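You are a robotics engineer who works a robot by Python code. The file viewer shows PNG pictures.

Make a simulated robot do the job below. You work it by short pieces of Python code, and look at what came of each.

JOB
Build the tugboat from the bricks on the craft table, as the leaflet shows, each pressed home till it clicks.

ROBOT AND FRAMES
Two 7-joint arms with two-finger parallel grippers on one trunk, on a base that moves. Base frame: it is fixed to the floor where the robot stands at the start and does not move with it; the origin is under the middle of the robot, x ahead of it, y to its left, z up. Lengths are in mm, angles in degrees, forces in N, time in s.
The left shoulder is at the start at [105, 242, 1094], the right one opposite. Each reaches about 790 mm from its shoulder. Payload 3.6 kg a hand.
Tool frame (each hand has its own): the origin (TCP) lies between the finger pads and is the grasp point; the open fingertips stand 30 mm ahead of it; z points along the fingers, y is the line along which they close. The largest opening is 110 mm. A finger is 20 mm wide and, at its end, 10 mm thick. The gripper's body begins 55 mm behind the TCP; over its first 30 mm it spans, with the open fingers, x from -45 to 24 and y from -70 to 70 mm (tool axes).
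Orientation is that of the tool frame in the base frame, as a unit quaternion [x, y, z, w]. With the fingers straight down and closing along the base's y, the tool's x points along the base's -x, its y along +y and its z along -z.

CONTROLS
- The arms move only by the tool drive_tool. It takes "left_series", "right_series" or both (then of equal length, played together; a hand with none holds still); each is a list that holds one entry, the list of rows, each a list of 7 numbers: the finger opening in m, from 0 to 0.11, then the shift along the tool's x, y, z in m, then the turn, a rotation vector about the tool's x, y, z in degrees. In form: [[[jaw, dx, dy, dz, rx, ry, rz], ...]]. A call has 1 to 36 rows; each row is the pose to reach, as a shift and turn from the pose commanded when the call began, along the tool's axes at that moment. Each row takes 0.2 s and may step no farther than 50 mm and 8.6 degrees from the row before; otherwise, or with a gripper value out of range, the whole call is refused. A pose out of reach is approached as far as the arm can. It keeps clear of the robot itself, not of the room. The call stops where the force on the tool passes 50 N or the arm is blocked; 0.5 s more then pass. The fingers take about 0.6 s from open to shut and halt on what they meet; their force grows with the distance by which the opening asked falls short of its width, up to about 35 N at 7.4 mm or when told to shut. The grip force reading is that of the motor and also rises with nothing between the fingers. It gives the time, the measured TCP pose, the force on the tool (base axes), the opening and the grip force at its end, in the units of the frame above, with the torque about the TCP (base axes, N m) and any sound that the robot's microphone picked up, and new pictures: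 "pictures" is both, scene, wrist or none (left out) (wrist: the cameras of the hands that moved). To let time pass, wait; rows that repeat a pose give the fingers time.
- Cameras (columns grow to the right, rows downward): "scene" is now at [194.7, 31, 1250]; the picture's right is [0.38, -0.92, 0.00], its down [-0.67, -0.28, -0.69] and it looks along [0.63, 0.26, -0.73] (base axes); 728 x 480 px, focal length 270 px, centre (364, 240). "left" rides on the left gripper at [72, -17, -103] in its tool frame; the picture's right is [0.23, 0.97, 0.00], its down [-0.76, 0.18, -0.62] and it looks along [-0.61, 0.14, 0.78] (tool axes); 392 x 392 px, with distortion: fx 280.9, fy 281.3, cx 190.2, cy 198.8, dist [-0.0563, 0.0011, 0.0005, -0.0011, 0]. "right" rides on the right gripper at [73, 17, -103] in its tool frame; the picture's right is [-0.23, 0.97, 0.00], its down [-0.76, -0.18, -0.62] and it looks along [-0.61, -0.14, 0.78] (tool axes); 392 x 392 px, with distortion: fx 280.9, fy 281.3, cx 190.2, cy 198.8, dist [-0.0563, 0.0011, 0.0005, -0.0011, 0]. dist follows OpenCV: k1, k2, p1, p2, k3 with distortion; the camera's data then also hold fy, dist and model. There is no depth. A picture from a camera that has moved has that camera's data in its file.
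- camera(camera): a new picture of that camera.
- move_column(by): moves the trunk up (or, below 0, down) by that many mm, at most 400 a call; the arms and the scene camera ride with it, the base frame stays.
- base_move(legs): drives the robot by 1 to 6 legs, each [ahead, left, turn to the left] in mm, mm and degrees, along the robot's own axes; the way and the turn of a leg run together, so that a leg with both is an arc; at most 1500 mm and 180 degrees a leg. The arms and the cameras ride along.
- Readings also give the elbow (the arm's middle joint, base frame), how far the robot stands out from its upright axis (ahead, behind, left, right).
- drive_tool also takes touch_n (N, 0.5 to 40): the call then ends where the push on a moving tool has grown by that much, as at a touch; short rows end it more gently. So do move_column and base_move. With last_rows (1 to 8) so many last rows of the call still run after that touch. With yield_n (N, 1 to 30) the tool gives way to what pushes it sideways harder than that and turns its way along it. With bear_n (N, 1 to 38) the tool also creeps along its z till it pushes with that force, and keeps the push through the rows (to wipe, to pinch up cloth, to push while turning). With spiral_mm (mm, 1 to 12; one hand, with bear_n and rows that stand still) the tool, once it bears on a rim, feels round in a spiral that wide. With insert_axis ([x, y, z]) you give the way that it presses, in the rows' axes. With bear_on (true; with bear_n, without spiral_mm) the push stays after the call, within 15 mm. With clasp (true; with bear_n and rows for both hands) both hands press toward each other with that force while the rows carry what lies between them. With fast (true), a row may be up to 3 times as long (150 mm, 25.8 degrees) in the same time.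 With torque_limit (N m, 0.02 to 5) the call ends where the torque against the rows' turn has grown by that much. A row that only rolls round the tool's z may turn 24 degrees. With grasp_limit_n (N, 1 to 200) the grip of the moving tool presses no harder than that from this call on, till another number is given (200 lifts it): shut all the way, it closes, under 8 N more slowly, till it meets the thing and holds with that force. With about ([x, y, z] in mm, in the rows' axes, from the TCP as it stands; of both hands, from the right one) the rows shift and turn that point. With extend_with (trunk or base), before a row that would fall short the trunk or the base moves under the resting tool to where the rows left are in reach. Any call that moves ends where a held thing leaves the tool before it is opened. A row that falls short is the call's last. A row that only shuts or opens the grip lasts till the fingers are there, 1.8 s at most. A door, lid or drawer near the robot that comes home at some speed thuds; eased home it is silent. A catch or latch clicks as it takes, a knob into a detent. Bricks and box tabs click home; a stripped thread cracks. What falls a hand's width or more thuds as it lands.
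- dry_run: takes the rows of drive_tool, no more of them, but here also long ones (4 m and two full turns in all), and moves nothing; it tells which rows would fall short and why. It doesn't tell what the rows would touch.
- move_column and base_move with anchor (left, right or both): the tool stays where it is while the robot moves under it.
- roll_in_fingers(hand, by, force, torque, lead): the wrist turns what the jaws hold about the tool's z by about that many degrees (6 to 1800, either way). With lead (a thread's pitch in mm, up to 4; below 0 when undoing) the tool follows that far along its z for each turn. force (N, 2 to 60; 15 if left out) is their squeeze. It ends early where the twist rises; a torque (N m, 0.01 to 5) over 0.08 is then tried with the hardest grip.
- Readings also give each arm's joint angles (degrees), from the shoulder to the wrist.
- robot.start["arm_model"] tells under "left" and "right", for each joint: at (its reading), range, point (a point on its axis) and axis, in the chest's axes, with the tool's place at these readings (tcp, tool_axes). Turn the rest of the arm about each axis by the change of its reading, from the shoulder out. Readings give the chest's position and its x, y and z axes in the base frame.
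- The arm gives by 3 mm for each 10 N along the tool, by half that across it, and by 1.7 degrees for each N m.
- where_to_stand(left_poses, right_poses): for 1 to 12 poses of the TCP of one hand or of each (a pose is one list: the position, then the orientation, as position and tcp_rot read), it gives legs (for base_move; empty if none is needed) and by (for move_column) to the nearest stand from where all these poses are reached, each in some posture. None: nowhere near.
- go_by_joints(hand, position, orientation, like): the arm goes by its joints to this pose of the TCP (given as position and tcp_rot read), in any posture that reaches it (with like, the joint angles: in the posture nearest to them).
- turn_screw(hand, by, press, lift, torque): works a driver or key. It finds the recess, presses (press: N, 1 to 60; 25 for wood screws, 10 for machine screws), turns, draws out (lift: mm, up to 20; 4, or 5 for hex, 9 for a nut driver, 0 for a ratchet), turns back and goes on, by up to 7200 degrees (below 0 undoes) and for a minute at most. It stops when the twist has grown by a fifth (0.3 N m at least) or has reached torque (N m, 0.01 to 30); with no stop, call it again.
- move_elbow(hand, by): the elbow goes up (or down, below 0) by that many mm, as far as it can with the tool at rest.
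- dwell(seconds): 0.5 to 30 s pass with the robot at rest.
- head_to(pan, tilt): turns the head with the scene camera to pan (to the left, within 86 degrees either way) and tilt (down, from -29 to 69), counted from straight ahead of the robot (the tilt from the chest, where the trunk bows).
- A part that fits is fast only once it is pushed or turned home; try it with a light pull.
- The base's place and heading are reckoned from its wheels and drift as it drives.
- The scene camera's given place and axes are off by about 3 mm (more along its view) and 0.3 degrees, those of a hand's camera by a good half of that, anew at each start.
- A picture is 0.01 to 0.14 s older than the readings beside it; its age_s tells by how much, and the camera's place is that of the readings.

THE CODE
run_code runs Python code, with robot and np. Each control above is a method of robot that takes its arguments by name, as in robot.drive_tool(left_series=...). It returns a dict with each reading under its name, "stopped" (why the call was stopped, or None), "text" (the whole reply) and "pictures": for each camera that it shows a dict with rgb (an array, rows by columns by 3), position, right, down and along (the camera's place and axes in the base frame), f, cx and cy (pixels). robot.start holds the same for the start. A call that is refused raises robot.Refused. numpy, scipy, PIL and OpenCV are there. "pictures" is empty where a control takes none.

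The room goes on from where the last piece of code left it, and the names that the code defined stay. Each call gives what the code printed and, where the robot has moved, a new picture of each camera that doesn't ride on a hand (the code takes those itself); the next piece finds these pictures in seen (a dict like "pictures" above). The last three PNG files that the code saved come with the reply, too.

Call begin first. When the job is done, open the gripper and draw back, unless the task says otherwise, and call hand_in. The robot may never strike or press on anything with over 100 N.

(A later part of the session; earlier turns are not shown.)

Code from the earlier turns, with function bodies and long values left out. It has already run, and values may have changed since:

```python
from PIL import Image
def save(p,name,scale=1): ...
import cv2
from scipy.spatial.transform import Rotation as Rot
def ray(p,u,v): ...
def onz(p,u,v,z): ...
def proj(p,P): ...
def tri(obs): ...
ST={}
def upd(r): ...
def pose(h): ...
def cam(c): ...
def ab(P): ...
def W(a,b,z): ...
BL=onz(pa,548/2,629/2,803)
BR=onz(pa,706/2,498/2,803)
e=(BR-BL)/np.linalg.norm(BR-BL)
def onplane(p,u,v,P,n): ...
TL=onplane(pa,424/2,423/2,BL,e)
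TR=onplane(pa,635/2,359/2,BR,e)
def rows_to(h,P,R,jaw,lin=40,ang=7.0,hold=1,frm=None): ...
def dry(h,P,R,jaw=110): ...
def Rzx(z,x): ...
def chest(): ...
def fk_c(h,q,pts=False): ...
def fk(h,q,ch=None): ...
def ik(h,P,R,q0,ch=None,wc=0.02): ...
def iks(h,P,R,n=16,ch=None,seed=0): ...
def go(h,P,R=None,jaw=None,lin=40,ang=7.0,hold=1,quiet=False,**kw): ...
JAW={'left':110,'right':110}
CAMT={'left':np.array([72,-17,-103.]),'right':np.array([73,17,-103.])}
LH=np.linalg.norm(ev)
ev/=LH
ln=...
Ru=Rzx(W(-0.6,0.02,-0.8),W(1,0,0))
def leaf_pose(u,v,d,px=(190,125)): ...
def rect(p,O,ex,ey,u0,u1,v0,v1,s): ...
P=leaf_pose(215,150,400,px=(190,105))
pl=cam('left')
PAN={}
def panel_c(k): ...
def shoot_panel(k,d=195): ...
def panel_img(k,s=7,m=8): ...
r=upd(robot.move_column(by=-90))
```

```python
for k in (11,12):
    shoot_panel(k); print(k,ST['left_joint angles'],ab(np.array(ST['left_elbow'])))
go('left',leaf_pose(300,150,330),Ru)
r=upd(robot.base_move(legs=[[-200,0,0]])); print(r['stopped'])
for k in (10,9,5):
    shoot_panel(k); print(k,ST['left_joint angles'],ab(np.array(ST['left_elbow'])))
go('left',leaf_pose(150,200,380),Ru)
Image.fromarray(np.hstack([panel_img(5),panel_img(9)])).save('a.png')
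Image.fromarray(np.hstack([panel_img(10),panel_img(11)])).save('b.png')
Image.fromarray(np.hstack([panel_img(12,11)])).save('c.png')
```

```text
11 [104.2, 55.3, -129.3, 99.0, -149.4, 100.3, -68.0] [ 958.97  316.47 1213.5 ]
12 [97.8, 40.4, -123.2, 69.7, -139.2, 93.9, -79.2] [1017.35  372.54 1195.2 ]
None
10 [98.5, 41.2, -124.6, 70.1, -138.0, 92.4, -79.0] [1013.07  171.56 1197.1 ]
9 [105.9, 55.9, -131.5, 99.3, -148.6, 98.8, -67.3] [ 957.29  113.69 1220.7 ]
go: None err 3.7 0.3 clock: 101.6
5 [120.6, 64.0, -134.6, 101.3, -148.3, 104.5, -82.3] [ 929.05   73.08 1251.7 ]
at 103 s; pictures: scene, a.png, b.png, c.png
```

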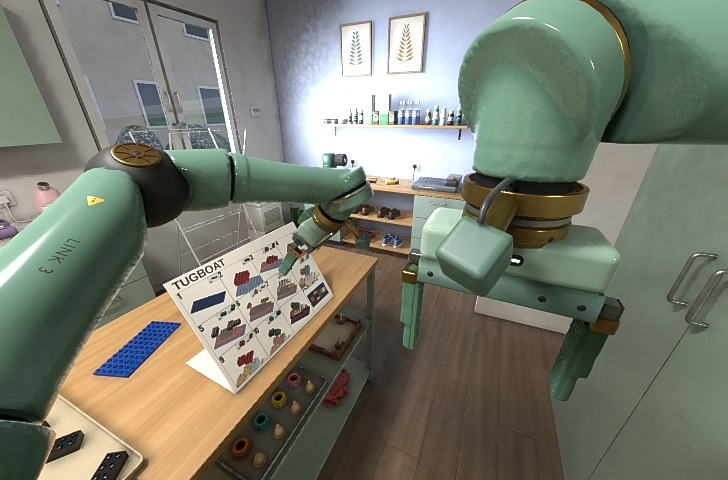

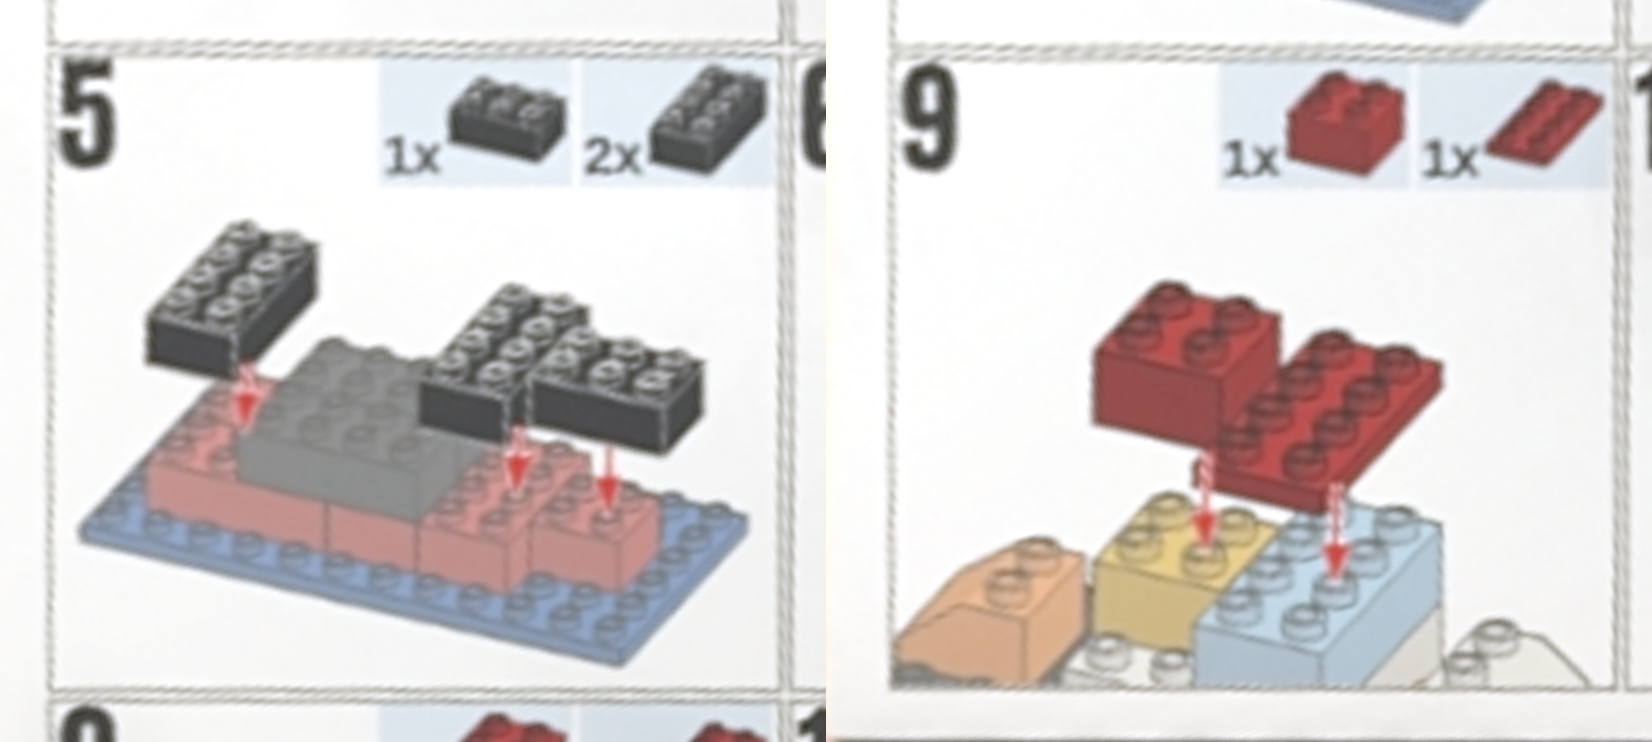

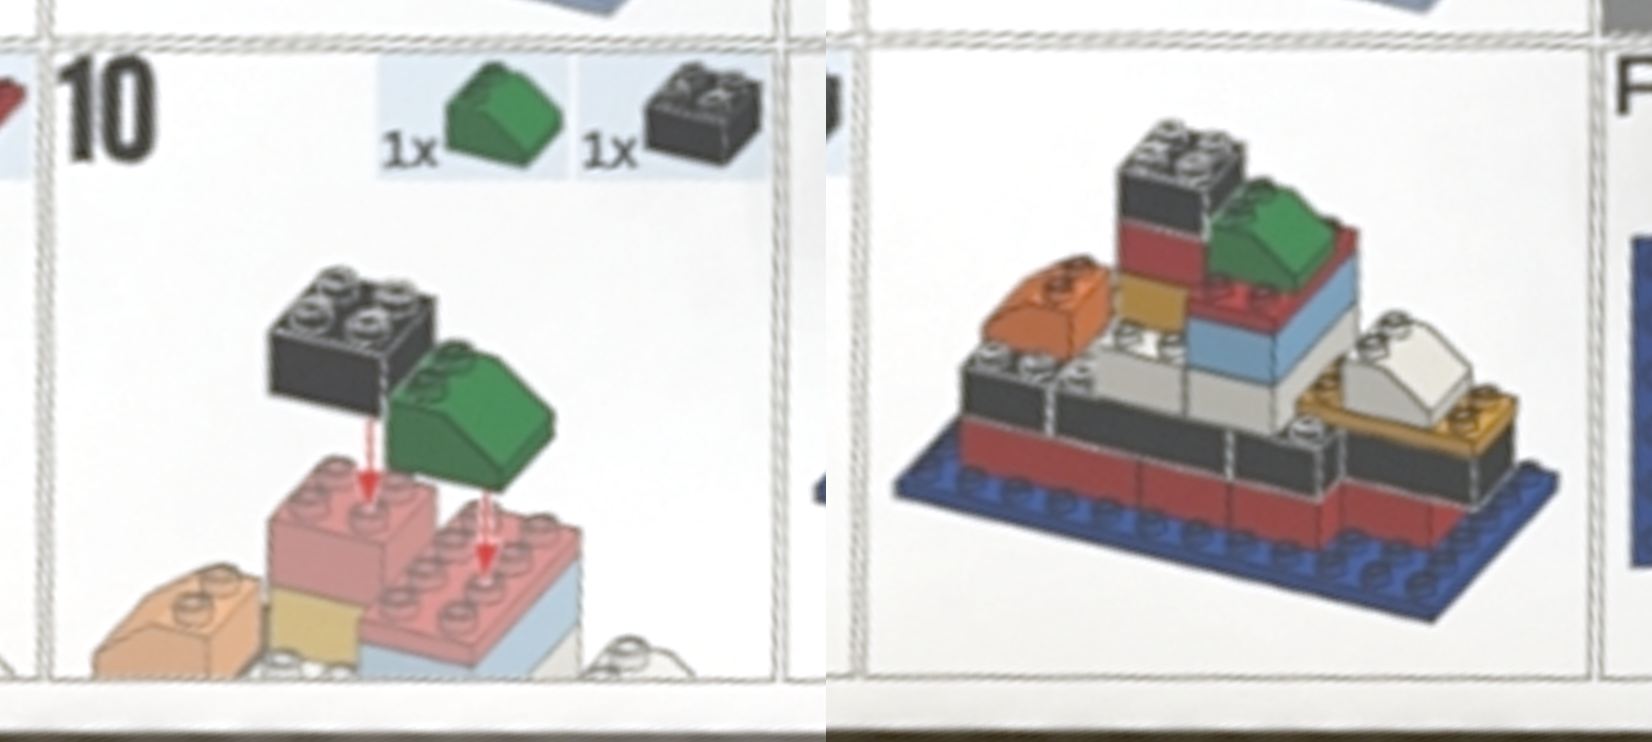

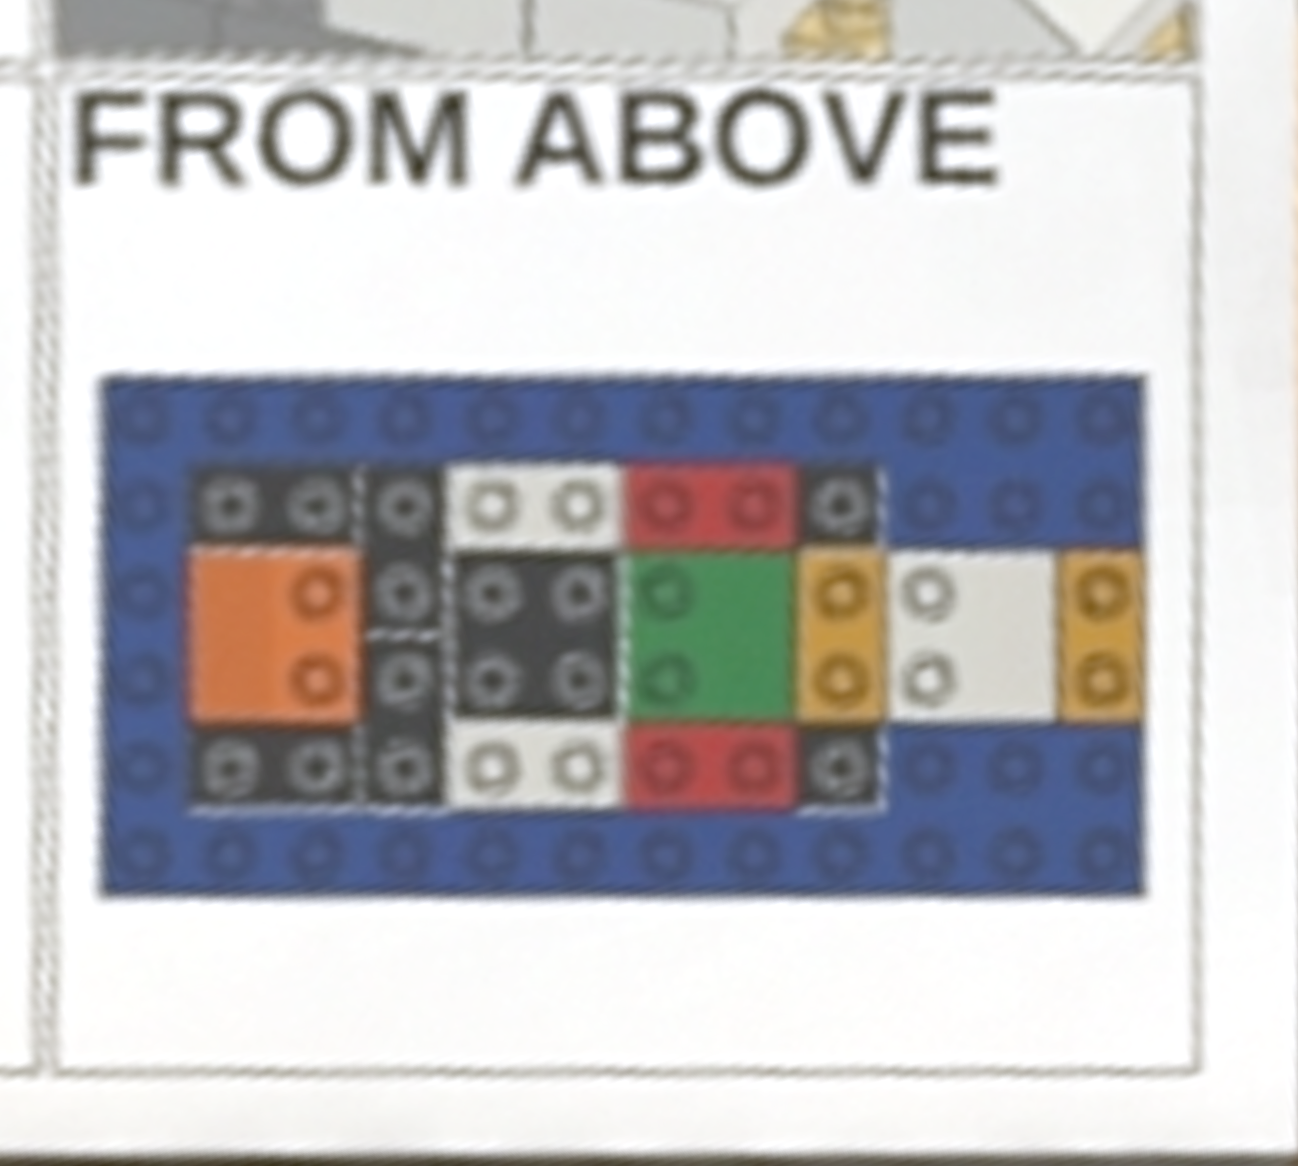

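```python
for k in PAN: Image.fromarray(panel_img(k)).save(f'/tmp/panel{k}.jpg')
def Rdown(yaw):  # tool x points to heading yaw (deg, base frame)
    t=np.radians(yaw); return Rzx([0,0,-1],[np.cos(t),np.sin(t),0])
p,_=pose('left'); go('left',p+np.array([0,0,60]),Ru)
r=upd(robot.base_move(legs=[[-380,0,0]])); print(r['stopped'],ST['robot x, y, heading'],ST['stands out'])
Rv=Rdown(16.3-30)
P=W(900,-100,1130)
print(dry('left',P,Rv))
go('left',P,Rv); print(ST['left_joint angles'])
pl=cam('left'); save(pl,'a.png',2)
r=upd(robot.head_to(pan=55,tilt=45)); save(r['pictures']['scene'],'b.png',2)
```

```text
None [1533.2, -107.4, 106.2] [648.0, 306.0, 452.0, 320.0]
every row is in reach
[143.9, 75.1, -127.5, 83.2, -122.8, 123.1, -157.8]
at 110 s; pictures: scene, a.png, b.png
```

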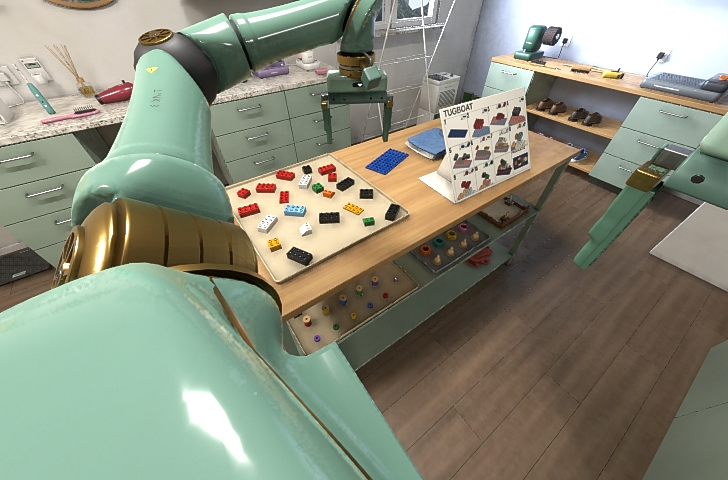

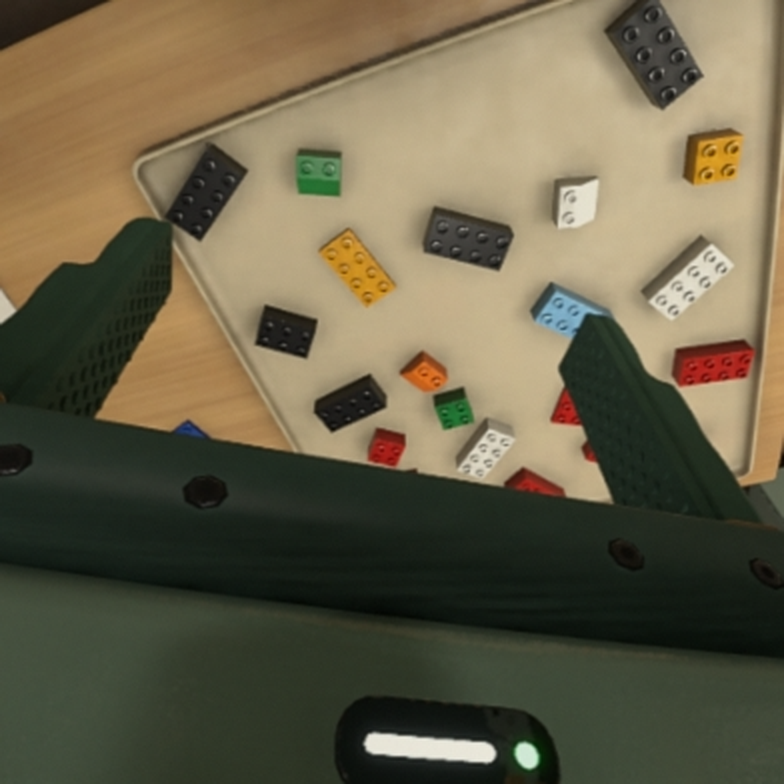

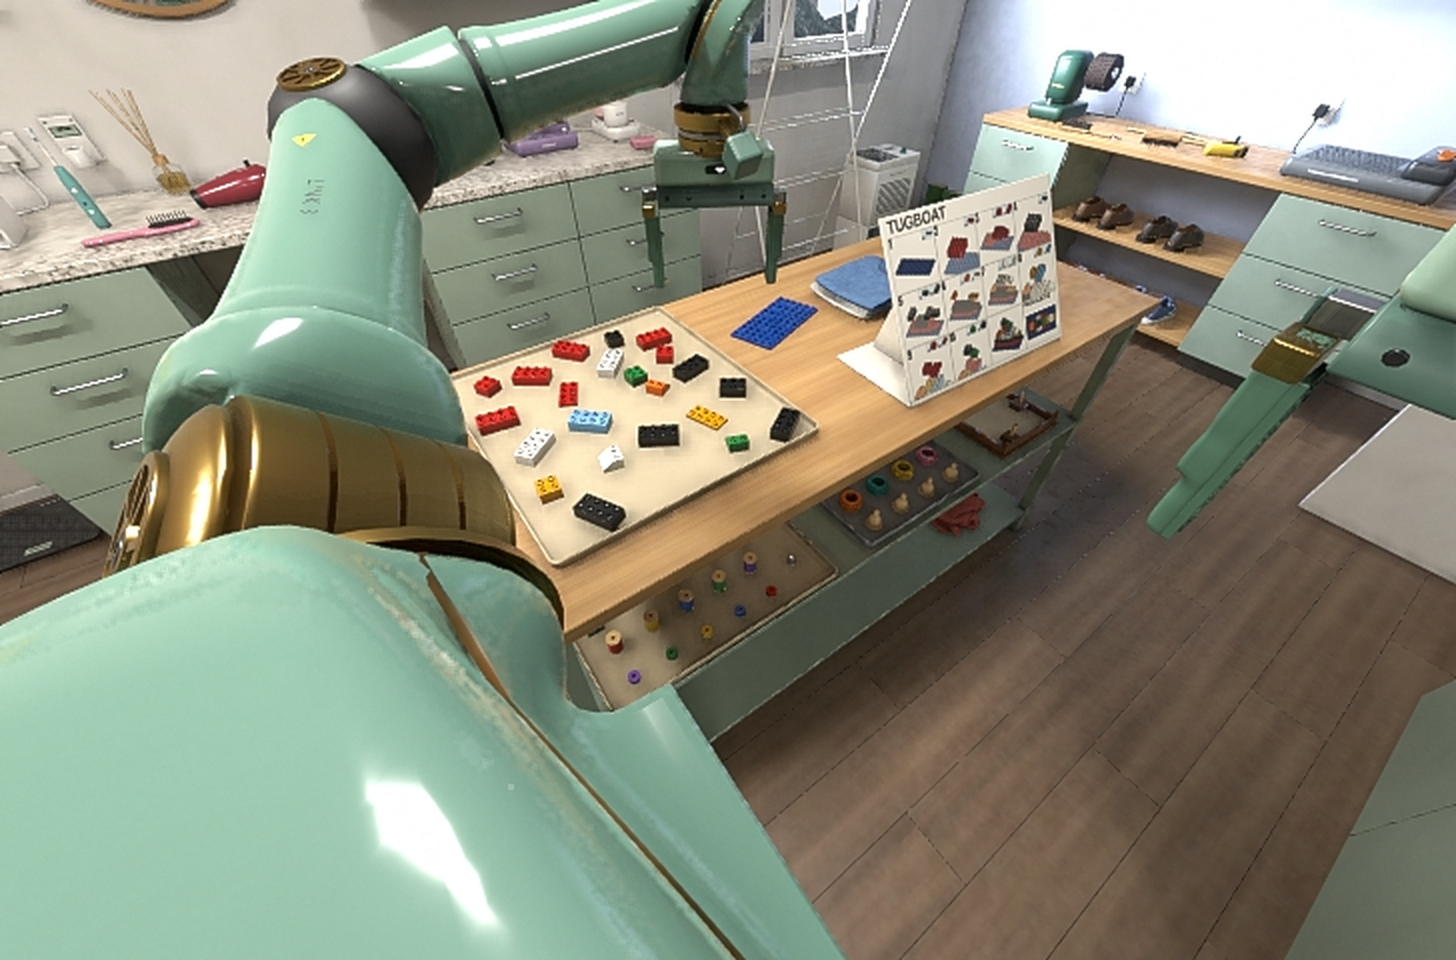

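```python
pb=r['pictures']['scene']
BR0=dict(r4a=(654,336),r4b=(570,348),r4c=(532,373),r4d=(497,416),r2a=(487,383),r2b=(665,351),rp=(568,393),k2=(614,336),k4a=(691,365),k3=(733,384),k4b=(785,420),k4c=(659,431),k4d=(600,507),
 w4a=(611,359),w4b=(535,442),g2=(636,372),os=(657,384),b4=(590,417),yp=(706,416),gs=(737,439),ws=(611,455),y2=(549,485))
MAP={k:onz(pb,u/2,v/2,824 if k not in('rp','yp') else 812) for k,(u,v) in BR0.items()}
for k,v in MAP.items(): print(k,ab(v).round())
print(ST['chest position'],ST['chest axes'],ST['robot x, y, heading'])
print([ab(onz(pb,u/2,v/2,810)).round() for u,v in [(557,563),(819,428),(663,310)]])
x,y,hd=ST['robot x, y, heading']
Rv=Rdown(hd+180)
c=np.array([x,y,0])+Rot.from_euler('z',hd,degrees=True).apply([420,280,1220])
print(dry('left',c,Rv))
go('left',c,Rv); print(ST['left_joint angles'])
r=upd(robot.base_move(legs=[[-270,0,0],[-200,450,0]])); x,y,hd=ST['robot x, y, heading']; print(r['stopped'],ab(np.array([x,y,0])),hd,ST['stands out'])
```

```text
r4a [525.   3. 824.]
r4b [ 473. -148.  824.]
r4c [ 512. -236.  824.]
r4d [ 597. -327.  824.]
r2a [ 497. -311.  824.]
r2b [584.  -7. 824.]
rp [ 587. -203.  812.]
k2 [481. -61. 824.]
k4a [652.   7. 824.]
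k3 [743.  35. 824.]
k4b [871.  46. 824.]
k4c [ 779. -132.  824.]
k4d [ 873. -277.  824.]
w4a [ 551. -102.  824.]
w4b [ 694. -300.  824.]
g2 [615. -84. 824.]
os [668. -72. 824.]
b4 [ 686. -205.  824.]
yp [777. -43. 812.]
gs [865. -44. 824.]
ws [ 787. -218.  824.]
y2 [ 794. -318.  824.]
[1519.7, -64.8, 1209.9] [[-0.277, 0.9523, -0.1284], [-0.9602, -0.2793, -0.0002], [-0.0361, 0.1232, 0.9917]] [1533.1, -107.0, 106.2]
[array([ 916., -359.,  810.]), array([905.,  90., 810.]), array([421.,  82., 810.])]
every row is in reach
go: None err 3.6 0.2 clock: 112.5
[146.1, 52.3, -115.9, 105.2, -99.9, 119.6, -172.5]
None [  979.53 -1005.96     0.  ] 105.7 [477.0, 296.0, 547.0, 321.0]
at 118 s; pictures: scene
```

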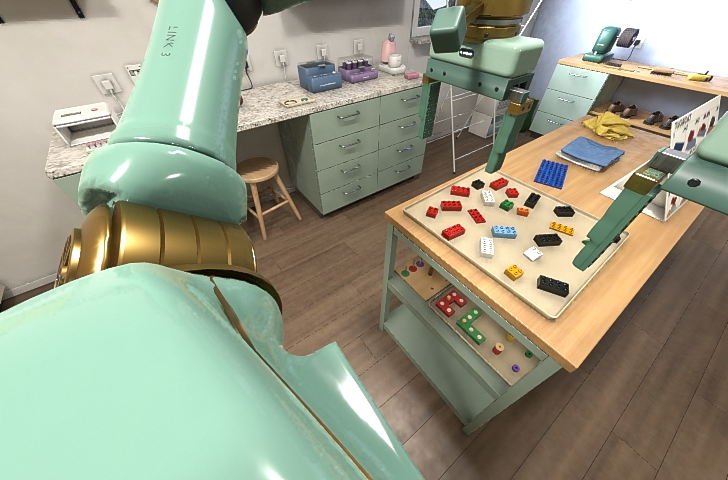

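```python
def chest_local():
    x,y,hd=ST['robot x, y, heading'];Rz=Rot.from_euler('z',hd,degrees=True)
    c,C=chest();cl=Rz.inv().apply(c-np.array([x,y,0]));ax=Rz.inv().apply(C[:,0])
    return cl,np.degrees(np.arcsin(-ax[2]))
TRK=[(1302.6,23.2,3.6),(1098,89.4,13.8)]
print(chest_local())
cl,bw=chest_local();TRK.append((cl[2],cl[0],bw))
for by in (-160,-60,-50,-50):
    r=upd(robot.move_column(by=by));cl,bw=chest_local();TRK.append((cl[2],cl[0],bw))
    print(r['stopped'],cl,bw,ST['trunk travel left (down, up)'],ST['stands out'],ab(pose('left')[0]),ab(pose('right')[0]))
save(cam('scene'),'a.png')
r=upd(robot.move_column(by=320));print(chest_local(),ab(pose('left')[0]),ab(pose('right')[0]))
```

```text
(array([  46.3 ,   -1.59, 1212.  ]), np.float64(7.261611200758413))
None [ 104.09    0.03 1054.7 ] 16.863942970404537 [-165.0, 598.0] [477.0, 296.0, 569.0, 328.0] [ 706.71 -579.33 1060.5 ] [ 968.75 -659.09 1069.4 ]
None [135.21  -1.23 990.1 ] 21.913105461060596 [-105.0, 658.0] [479.0, 296.0, 572.0, 328.0] [ 707.45 -580.7  1000.7 ] [ 967.23 -659.68 1009.  ]
None [158.48  -1.23 939.6 ] 26.26350008937888 [-55.0, 708.0] [512.0, 296.0, 580.0, 329.0] [ 707.35 -581.4   951.5 ] [ 969.42 -644.7   949.2 ]
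None [182.74  -0.67 890.9 ] 30.683814656765342 [-5.0, 758.0] [547.0, 296.0, 586.0, 328.0] [ 706.52 -580.32  899.9 ] [ 967.48 -622.46  887.2 ]
(array([  45.48,    0.3 , 1212.4 ]), np.float64(7.255835333412068)) [ 706.92 -580.02 1218.5 ] [ 969.47 -621.37 1205.6 ]
at 129 s; pictures: scene, a.png
```

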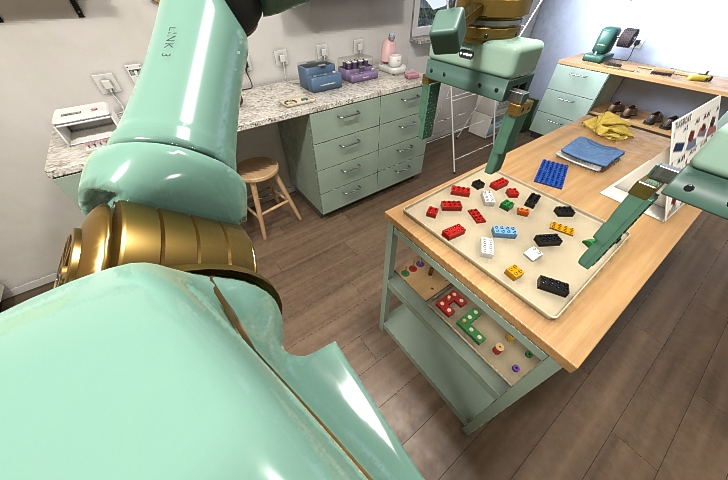

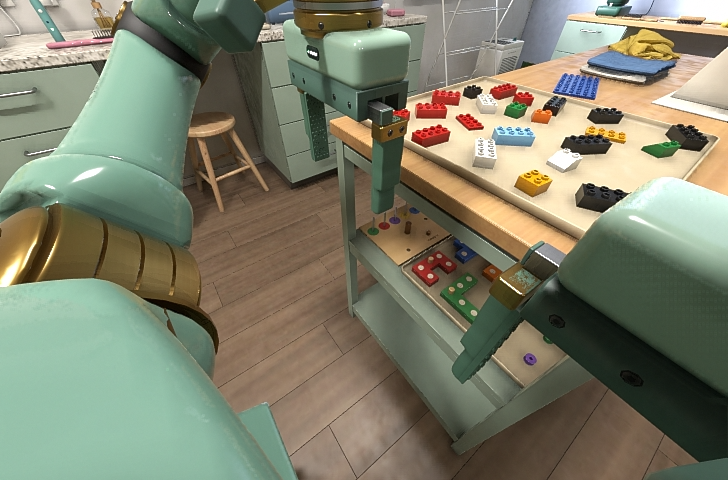

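```python
ps=cam('scene')
for n,(u,v) in dict(st1=(266,239),st2=(302,220),cab=(323,216),cab2=(412,177),leg1=(384,331),leg2=(466,433)).items(): print(n,ab(onz(ps,u,v,0)))
for n,(u,v) in dict(tc1=(385,211),tc2=(572,365)).items(): print(n,ab(onz(ps,u,v,803)))
print(ab(onz(ps,280,116,900)),ab(onz(ps,48,168,900)))
x,y,hd=ST['robot x, y, heading']
r=upd(robot.base_move(legs=[[0,0,16.3-hd],[-600,0,0]])); x,y,hd=ST['robot x, y, heading']; print(r['stopped'],ab(np.array([x,y,0])),hd,ST['stands out'])
r=upd(robot.head_to(pan=85,tilt=55))
```

```text
st1 [-616.45 -658.85    0.  ]
st2 [-655.03 -354.65    0.  ]
cab [-602.51 -198.94    0.  ]
cab2 [-613.4   756.04    0.  ]
leg1 [ 424.59 -406.94    0.  ]
leg2 [ 976.67 -410.33   -0.  ]
tc1 [ 385.27 -424.86  803.  ]
tc2 [ 990.77 -426.97  803.  ]
[-332.81 -463.65  900.  ] [ -357.08 -1276.78   900.  ]
None [  384.53 -1018.04     0.  ] 16.9 [477.0, 287.0, 548.0, 319.0]
at 138 s; pictures: scene
```

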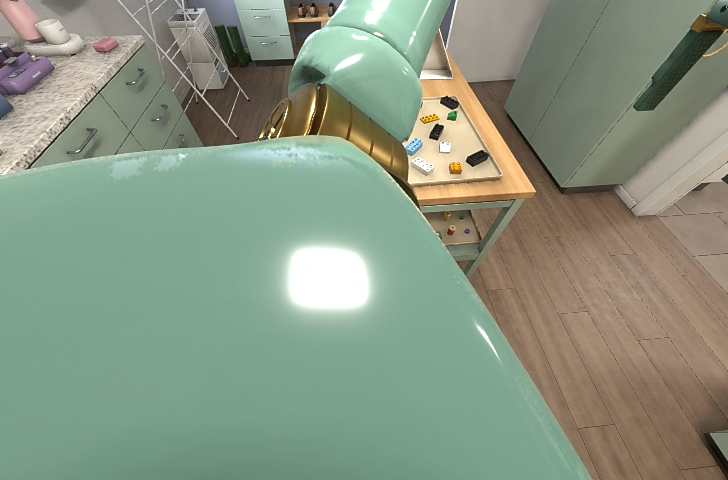

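```python
def base_ab():
    x,y,hd=ST['robot x, y, heading']; p=ab(np.array([x,y,0])); return p[0],p[1],hd-16.3
def base_to(a,b,hd=0):
    x,y,h0=ST['robot x, y, heading']
    d=Rot.from_euler('z',h0,degrees=True).inv().apply(W(a,b,0)-np.array([x,y,0]))
    legs=[]
    if np.hypot(d[0],d[1])>3: legs.append([float(d[0]),float(d[1]),0])
    dh=hd+16.3-h0
    if abs(dh)>0.7: legs.append([0,0,float(dh)])
    if legs:
        r=upd(robot.base_move(legs=legs))
        if r['stopped']: print('BASE STOP',r['stopped'])
    return base_ab()
print(base_to(-40,-1000))
r=upd(robot.head_to(pan=30,tilt=45))
print(base_to(-40,-300))
print(base_to(-20,380))
r=upd(robot.head_to(pan=-10,tilt=50)); ps=r['pictures']['scene']; save(ps,'a.png',2)
```

```text
(np.float64(-40.392057817727895), np.float64(-1002.144187063543), 1.0999999999999979)
(np.float64(-28.797048430583207), np.float64(-289.4520685738602), 0.1999999999999993)
(np.float64(-26.80985176422854), np.float64(388.9587148379377), 0.5)
at 153 s; pictures: scene, a.png
```

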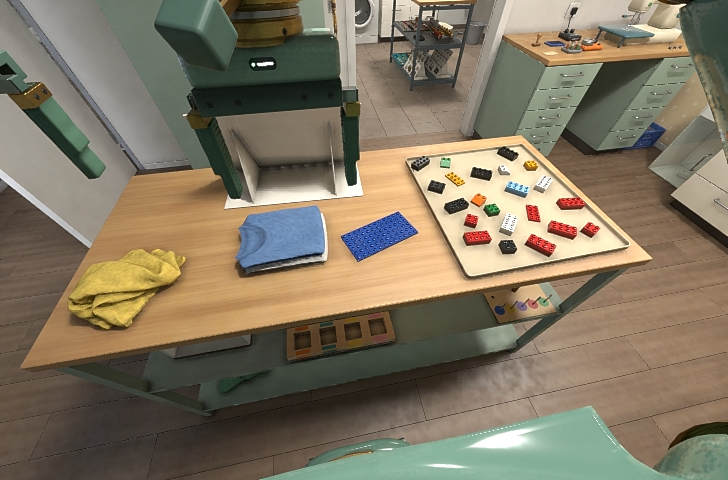

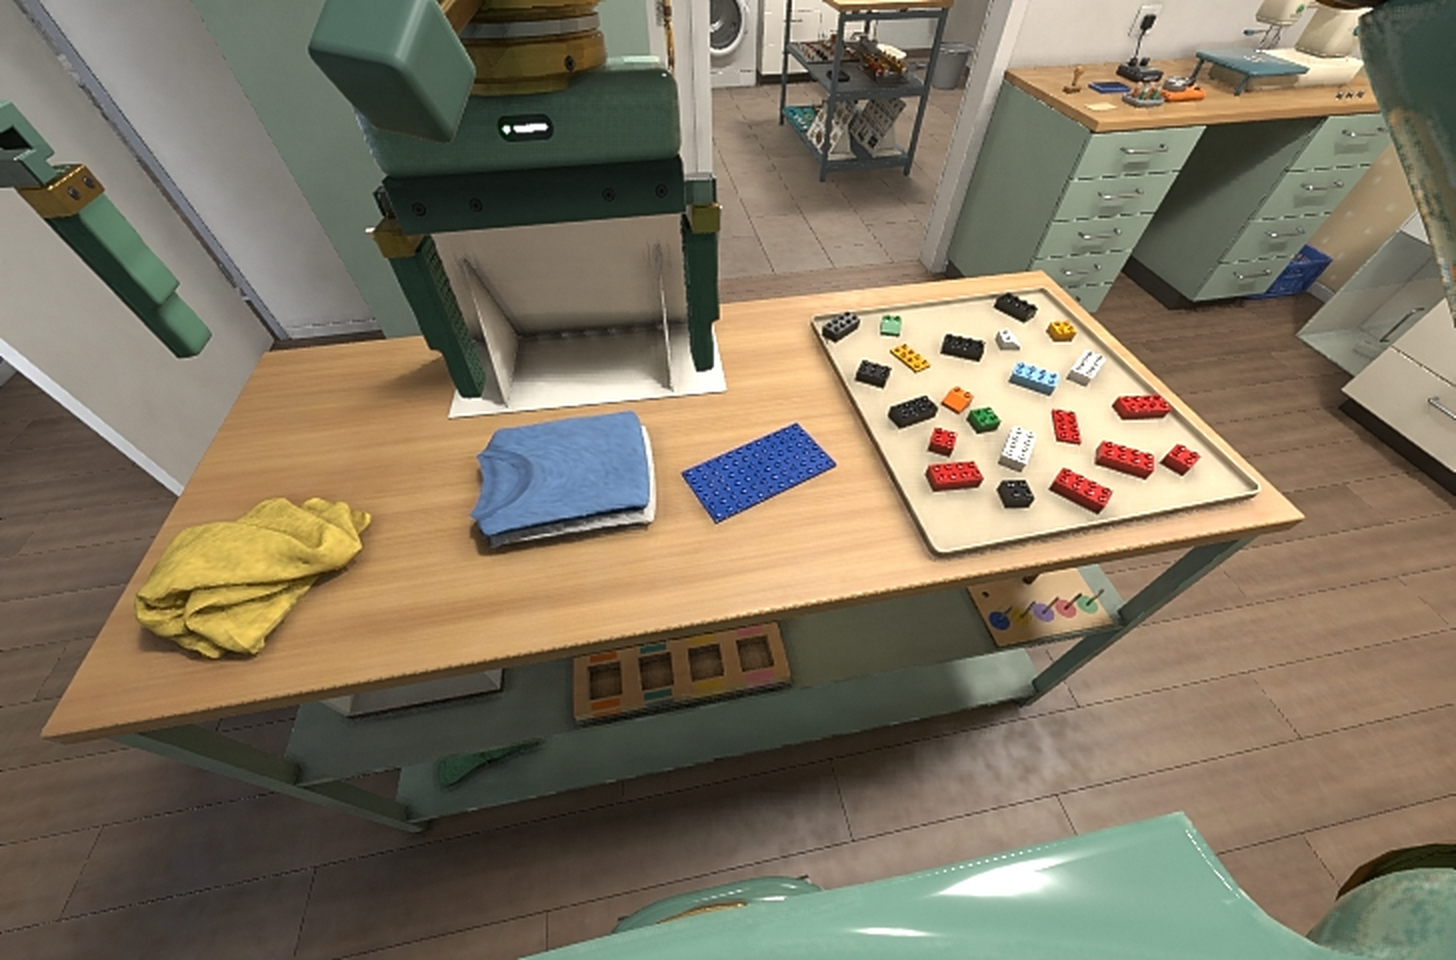

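```python
for n,(u,v) in dict(tFR=(1305,517),tFL=(42,735),p1=(717,521),p2=(836,463),p3=(798,423),p4=(682,474),shelf=(1037,686),shelf2=(412,820)).items():
    print(n,ab(onz(ps,u/2,v/2,803 if n[0]=='t' else 810 if n[0]=='p' else 150)))
p,R=pose('right'); Rh=R
R2=Rzx(W(-0.6,0,-0.8),W(-1,0,0))
P=W(420,250,1150)
print(dry('right',P,R2))
go('right',P,R2); pr=cam('right'); save(pr,'a.png',2); print(ST['right_joint angles'])
x,y,hd=ST['robot x, y, heading']
Rz=Rot.from_euler('z',hd,degrees=True)
Image.fromarray(rect(pr,np.array([x,y,250.]),Rz.apply([0,-1,0]),Rz.apply([1,0,0]),-500,500,-100,500,1)).save('b.png')
```

```text
tFR [ 398.48 -418.03  803.  ]
tFL [ 373.73 1001.29  803.  ]
p1 [511.08 321.31 810.  ]
p2 [580.03 146.48 810.  ]
p3 [664.39 178.3  810.  ]
p4 [595.12 355.77 810.  ]
shelf [ 419.26 -370.91  150.  ]
shelf2 [382.56 941.7  150.  ]
right hand would fall short: row 4 (row 4: joint 7 at its end (1 is at the shoulder); short by 26.0 mm and 5.0 degrees; the last pose is in reach with the trunk moved by -50.0 mm; with extend_with the robot looks for a place from which the rows are in reach)
go: None err 23.0 4.3 clock: 154.9
[123.8, 21.6, -112.5, 79.8, -84.0, 129.5, -172.5]
at 155 s; pictures: scene, a.png, b.png
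```

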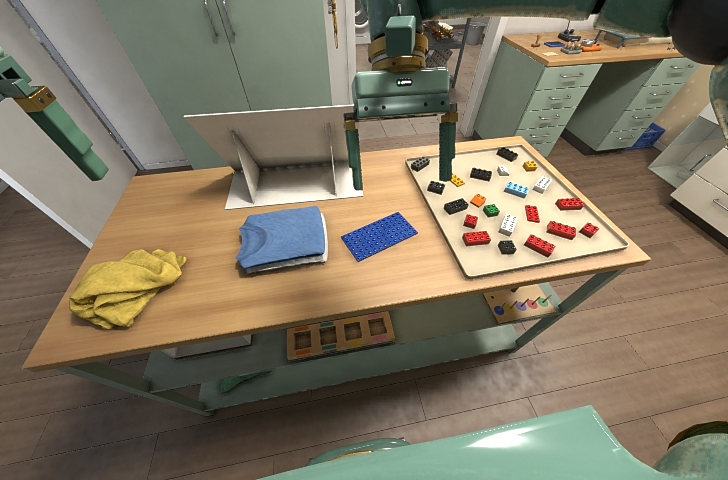

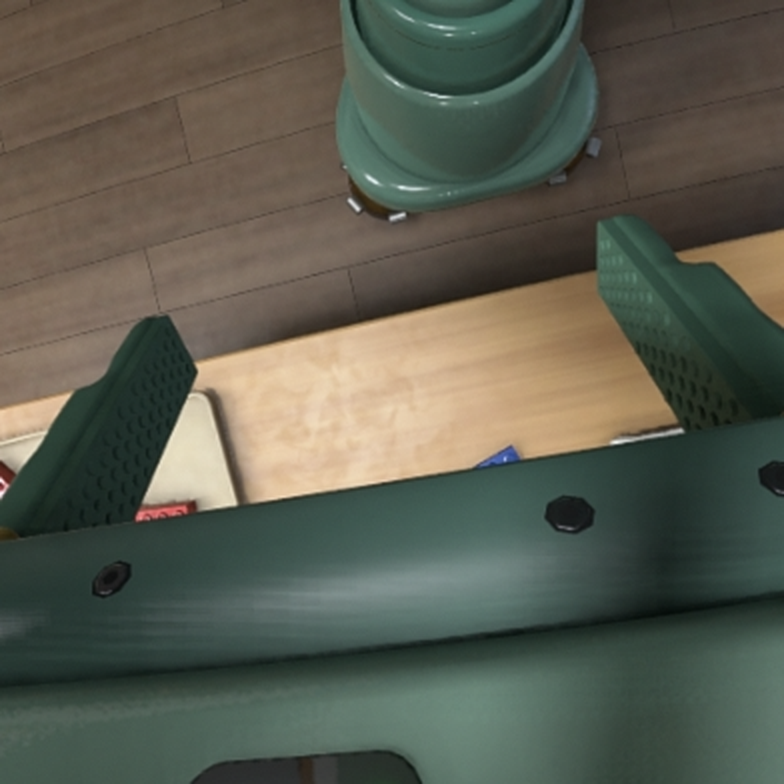

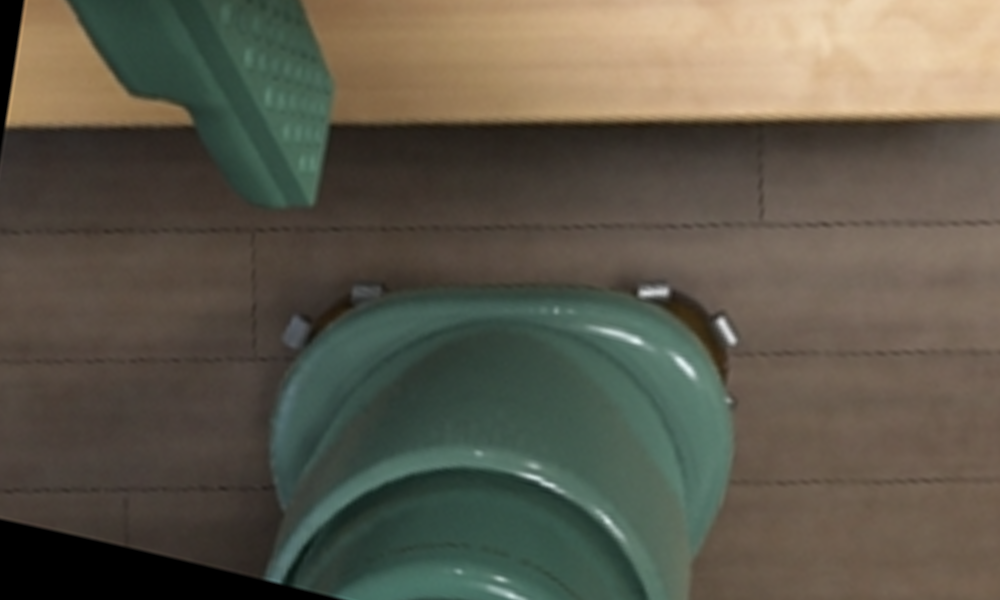

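```python
go('right',W(420,200,1180),Rdown(196.3))
x,y,hd=ST['robot x, y, heading']
go('left',np.array([x,y,0])+Rot.from_euler('z',hd,degrees=True).apply([300,450,1200]),Rdown(hd+180+35)); print(ST['left_joint angles'])
print(base_to(85,240))
r=upd(robot.move_column(by=-140)); print(r['stopped'],chest_local(),ST['stands out'],ab(pose('left')[0]),ab(pose('right')[0]))
PC=W(588,250,810)
def view_pose(T,yaw,h,px=(195,110),R=None,hand='right'):
    s=1 if hand=='left' else -1
    if R is None: R=Rdown(yaw)
    vt=np.array([-0.61,0.14*s,0.78])+np.array([0.23*s,0.97,0])*(px[0]-190.2)/281+np.array([-0.76,0.18*s,-0.62])*(px[1]-198.8)/281
    vw=R.apply(vt); c=np.array(T)-vw*h/abs(vw[2])
    return c-R.apply(CAMT[hand]),R
P,R=view_pose(PC,216,220); print(ab(P))
go('right',P,R); go('right',P,R); pr=cam('right'); save(pr,'a.png',3); print(ST['right_joint angles'])
r=upd(robot.head_to(pan=0,tilt=45))
```

```text
go: None err 70.4 11.1 clock: 158.3
[168.4, 77.1, -131.4, 116.1, -120.1, 141.3, -173.1]
(np.float64(82.3634793169536), np.float64(235.3428504858513), 0.3000000000000007)
None (array([ 100.43,    0.84, 1069.7 ]), np.float64(15.801176203836235)) [497.0, 324.0, 612.0, 512.0] [ 469.79  634.24 1023.3 ] [ 526.85   50.15 1042.3 ]
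[578.08 244.32 927.  ]
[121.3, 11.3, -98.6, 94.6, -106.4, 100.1, -149.1]
at 166 s; pictures: scene, a.png
```

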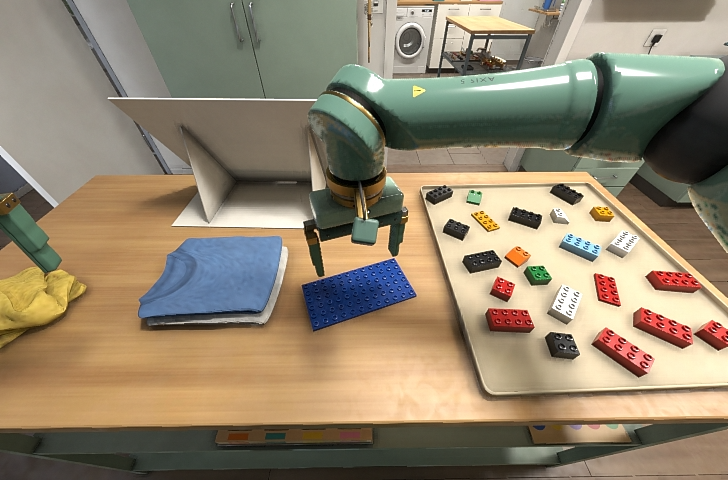

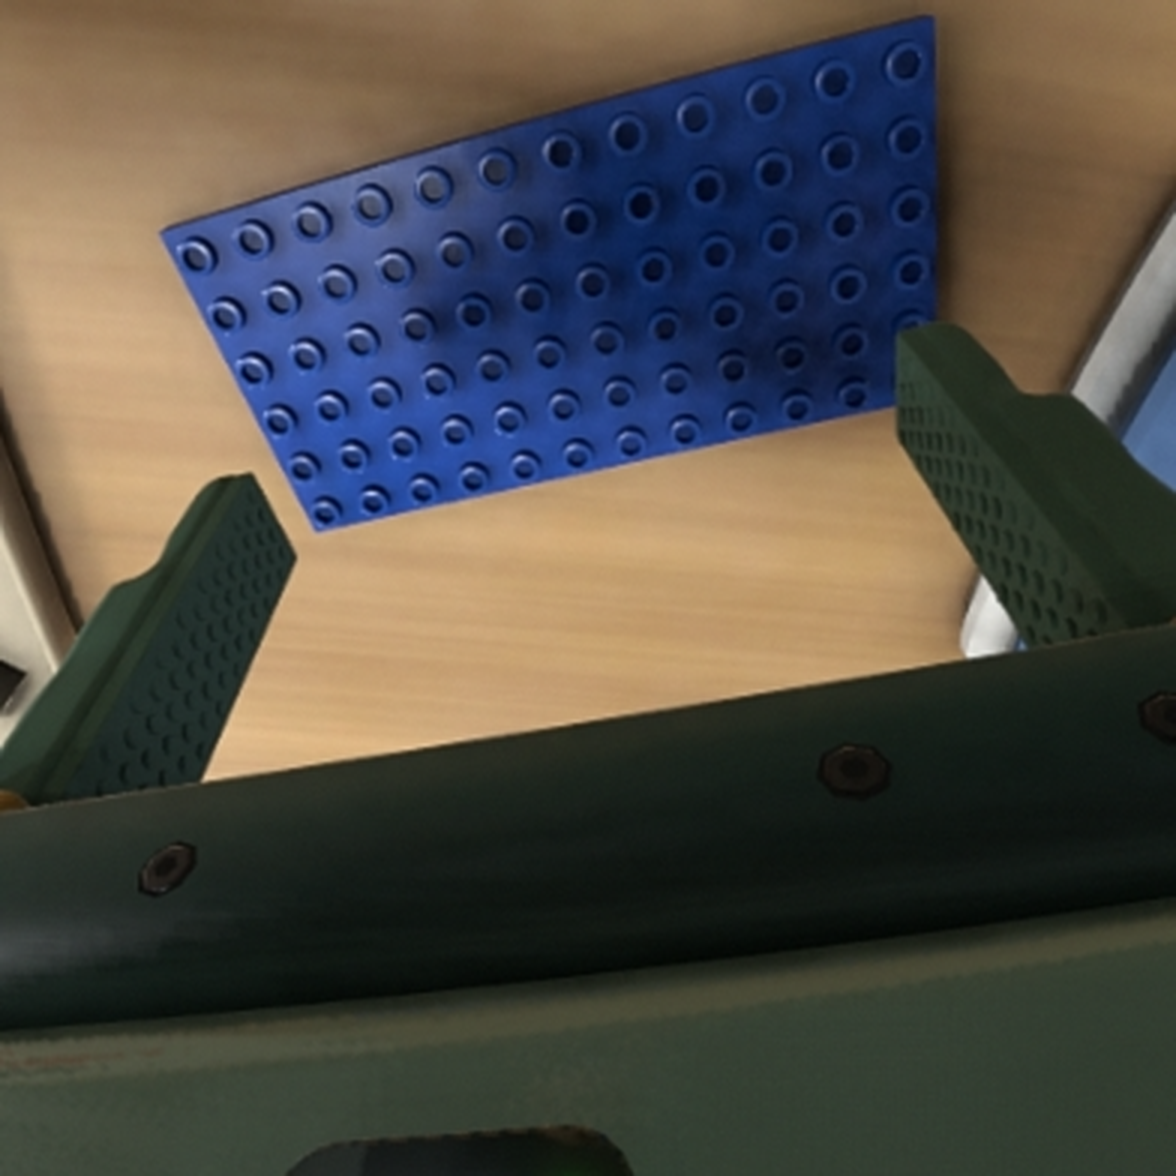

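```python
p,R=pose('left'); go('left',p+np.array([0,0,90]),R)
def snap(h='right',n=2):
    r=upd(robot.dwell(seconds=0.5))
    ps=[cam(h) for i in range(n)]
    p=dict(ps[-1]); p['rgb']=np.mean([q['rgb'].astype(np.float32) for q in ps],0)
    p['tcp'],p['R']=pose(h); p['jaw']=ST[h+'_gripper_width']; p['hand']=h
    p['all']=[(q['position'],q['along']) for q in ps]
    return p
def cam_in_tool(p):
    M=np.stack([p['right'],p['down'],p['along']],1)
    return p['R'].inv().apply(p['position']-p['tcp']),(p['R'].inv()*Rot.from_matrix(M)).as_rotvec(degrees=True)
CAL=[]
for yaw,h,tx,ty in [(216,220,0,0),(216,175,0,0),(216,300,0,0),(171,240,0,0),(171,240,0,18),(126,240,0,0),(126,175,0,0),(126,320,0,0),(126,260,0,20),(126,260,0,-15),(126,270,15,0),(126,270,-15,0),(81,240,0,0),(36,220,0,0),(36,175,0,0),(36,240,0,15)]:
    R=Rdown(yaw)*Rot.from_euler('xy',[tx,ty],degrees=True)
    P,R=view_pose(PC,yaw,h,R=R)
    if P[2]<880: print('skip',yaw,h,P); continue
    go('right',P,R); p=snap(); CAL.append(p)
    print(yaw,h,ab(P).round(),*cam_in_tool(p),p['all'][0][0]-p['all'][1][0],p['tcp']-P,np.array(ST['right_joint angles']).round())
def sheet(ims,nc):
    ims=[np.asarray(i).astype(np.uint8) for i in ims]
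    while len(ims)%nc: ims.append(np.zeros_like(ims[0]))
    return Image.fromarray(np.vstack([np.hstack(ims[i:i+nc]) for i in range(0,len(ims),nc)]))
sheet([p['rgb'][:260] for p in CAL],4).save('a.png')
```

```text
go: None err 86.4 0.0 clock: 166.3
216 220 [578. 244. 927.] [  72.54   17.47 -104.13] [-27.41 -34.57  98.86] [0. 0. 0.] [ 0.43  0.75 -0.6 ] [ 122.   11.  -99.   94. -106.  101. -149.]
216 175 [595. 247. 882.] [  72.39   15.44 -104.32] [-27.4  -34.42  98.86] [0. 0. 0.] [-1.11  0.8  -0.1 ] [ 115.   10. -100.   90. -110.   98. -150.]
216 300 [ 547.  239. 1007.] [  72.42   17.83 -102.65] [-27.28 -34.64  98.85] [0. 0. 0.] [ 1.83 -0.96  0.2 ] [ 129.   13.  -93.   97. -102.  108. -151.]
171 240 [571. 258. 947.] [  72.05   17.3  -102.92] [-27.58 -34.59  98.72] [0. 0. 0.] [-0.52 -0.72 -0.8 ] [ 121.    9.  -94.   93. -110.  106. -106.]
171 240 [610. 238. 929.] [  73.37   15.44 -102.29] [-27.38 -34.6   98.68] [0. 0. 0.] [0.37 1.94 0.42] [ 114.   11.  -94.   76.  -99.  109. -125.]
126 240 [581. 268. 947.] [  72.22   17.24 -102.2 ] [-27.45 -34.47  98.8 ] [0. 0. 0.] [-0.27 -2.31  1.5 ] [ 119.    7.  -93.   89. -111.  108.  -63.]
126 175 [585. 243. 882.] [  71.7    18.09 -103.71] [-27.43 -34.56  98.64] [0. 0. 0.] [-1.51 -0.07 -0.4 ] [ 112.   12.  -96.   93. -116.  103.  -60.]
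126 320 [ 576.  298. 1027.] [  72.32   17.83 -101.59] [-27.38 -34.39  98.68] [0. 0. 0.] [ 0.43 -0.21  0.5 ] [ 128.    1.  -90.   78. -106.  116.  -70.]
126 260 [597. 223. 948.] [  71.93   17.99 -102.79] [-27.53 -34.51  98.78] [0. 0. 0.] [ 1.39 -0.44 -1.34] [ 107.   23.  -82.   94. -106.  100.  -69.]
126 260 [560. 337. 989.] [  73.75   15.32 -103.49] [-27.45 -34.3   98.83] [0. 0. 0.] [ 2.04 -0.28 -1.1 ] [ 130.  -14.  -99.   69. -112.  121.  -71.]
126 270 [622. 301. 985.] [  71.76   16.42 -103.45] [-27.28 -34.53  98.82] [0. 0. 0.] [-0.35  2.74  0.49] [ 124.  -12. -103.   46. -102.  128.  -98.]
go: None err 3.1 0.3 clock: 186.6
126 270 [537. 266. 976.] [  72.39   15.62 -102.63] [-27.34 -34.52  98.66] [0. 0. 0.] [-2.04  0.34  2.09] [ 122.   12.  -88.  110. -120.  104.  -44.]
81 240 [596. 267. 947.] [  73.46   18.03 -102.07] [-27.41 -34.57  98.77] [0. 0. 0.] [ 0.07 -0.16 -0.1 ] [ 116.    6.  -91.   85. -116.  112.  -23.]
36 220 [598. 256. 927.] [  71.8    17.44 -102.25] [-27.39 -34.57  98.81] [0. 0. 0.] [ 0.97 -1.02 -0.7 ] [ 111.    9.  -87.   88. -123.  115.   21.]
36 175 [581. 253. 882.] [  72.32   19.29 -103.75] [-27.34 -34.52  98.65] [0. 0. 0.] [-0.88  0.83 -0.2 ] [ 105.   10.  -88.   93. -128.  113.   27.]
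36 240 [570. 245. 932.] [  71.75   18.44 -102.24] [-27.54 -34.59  98.72] [0. 0. 0.] [-0.62  0.45 -0.22] [ 109.   16.  -84.  109. -135.  111.   37.]
at 195 s; pictures: scene, a.png
```

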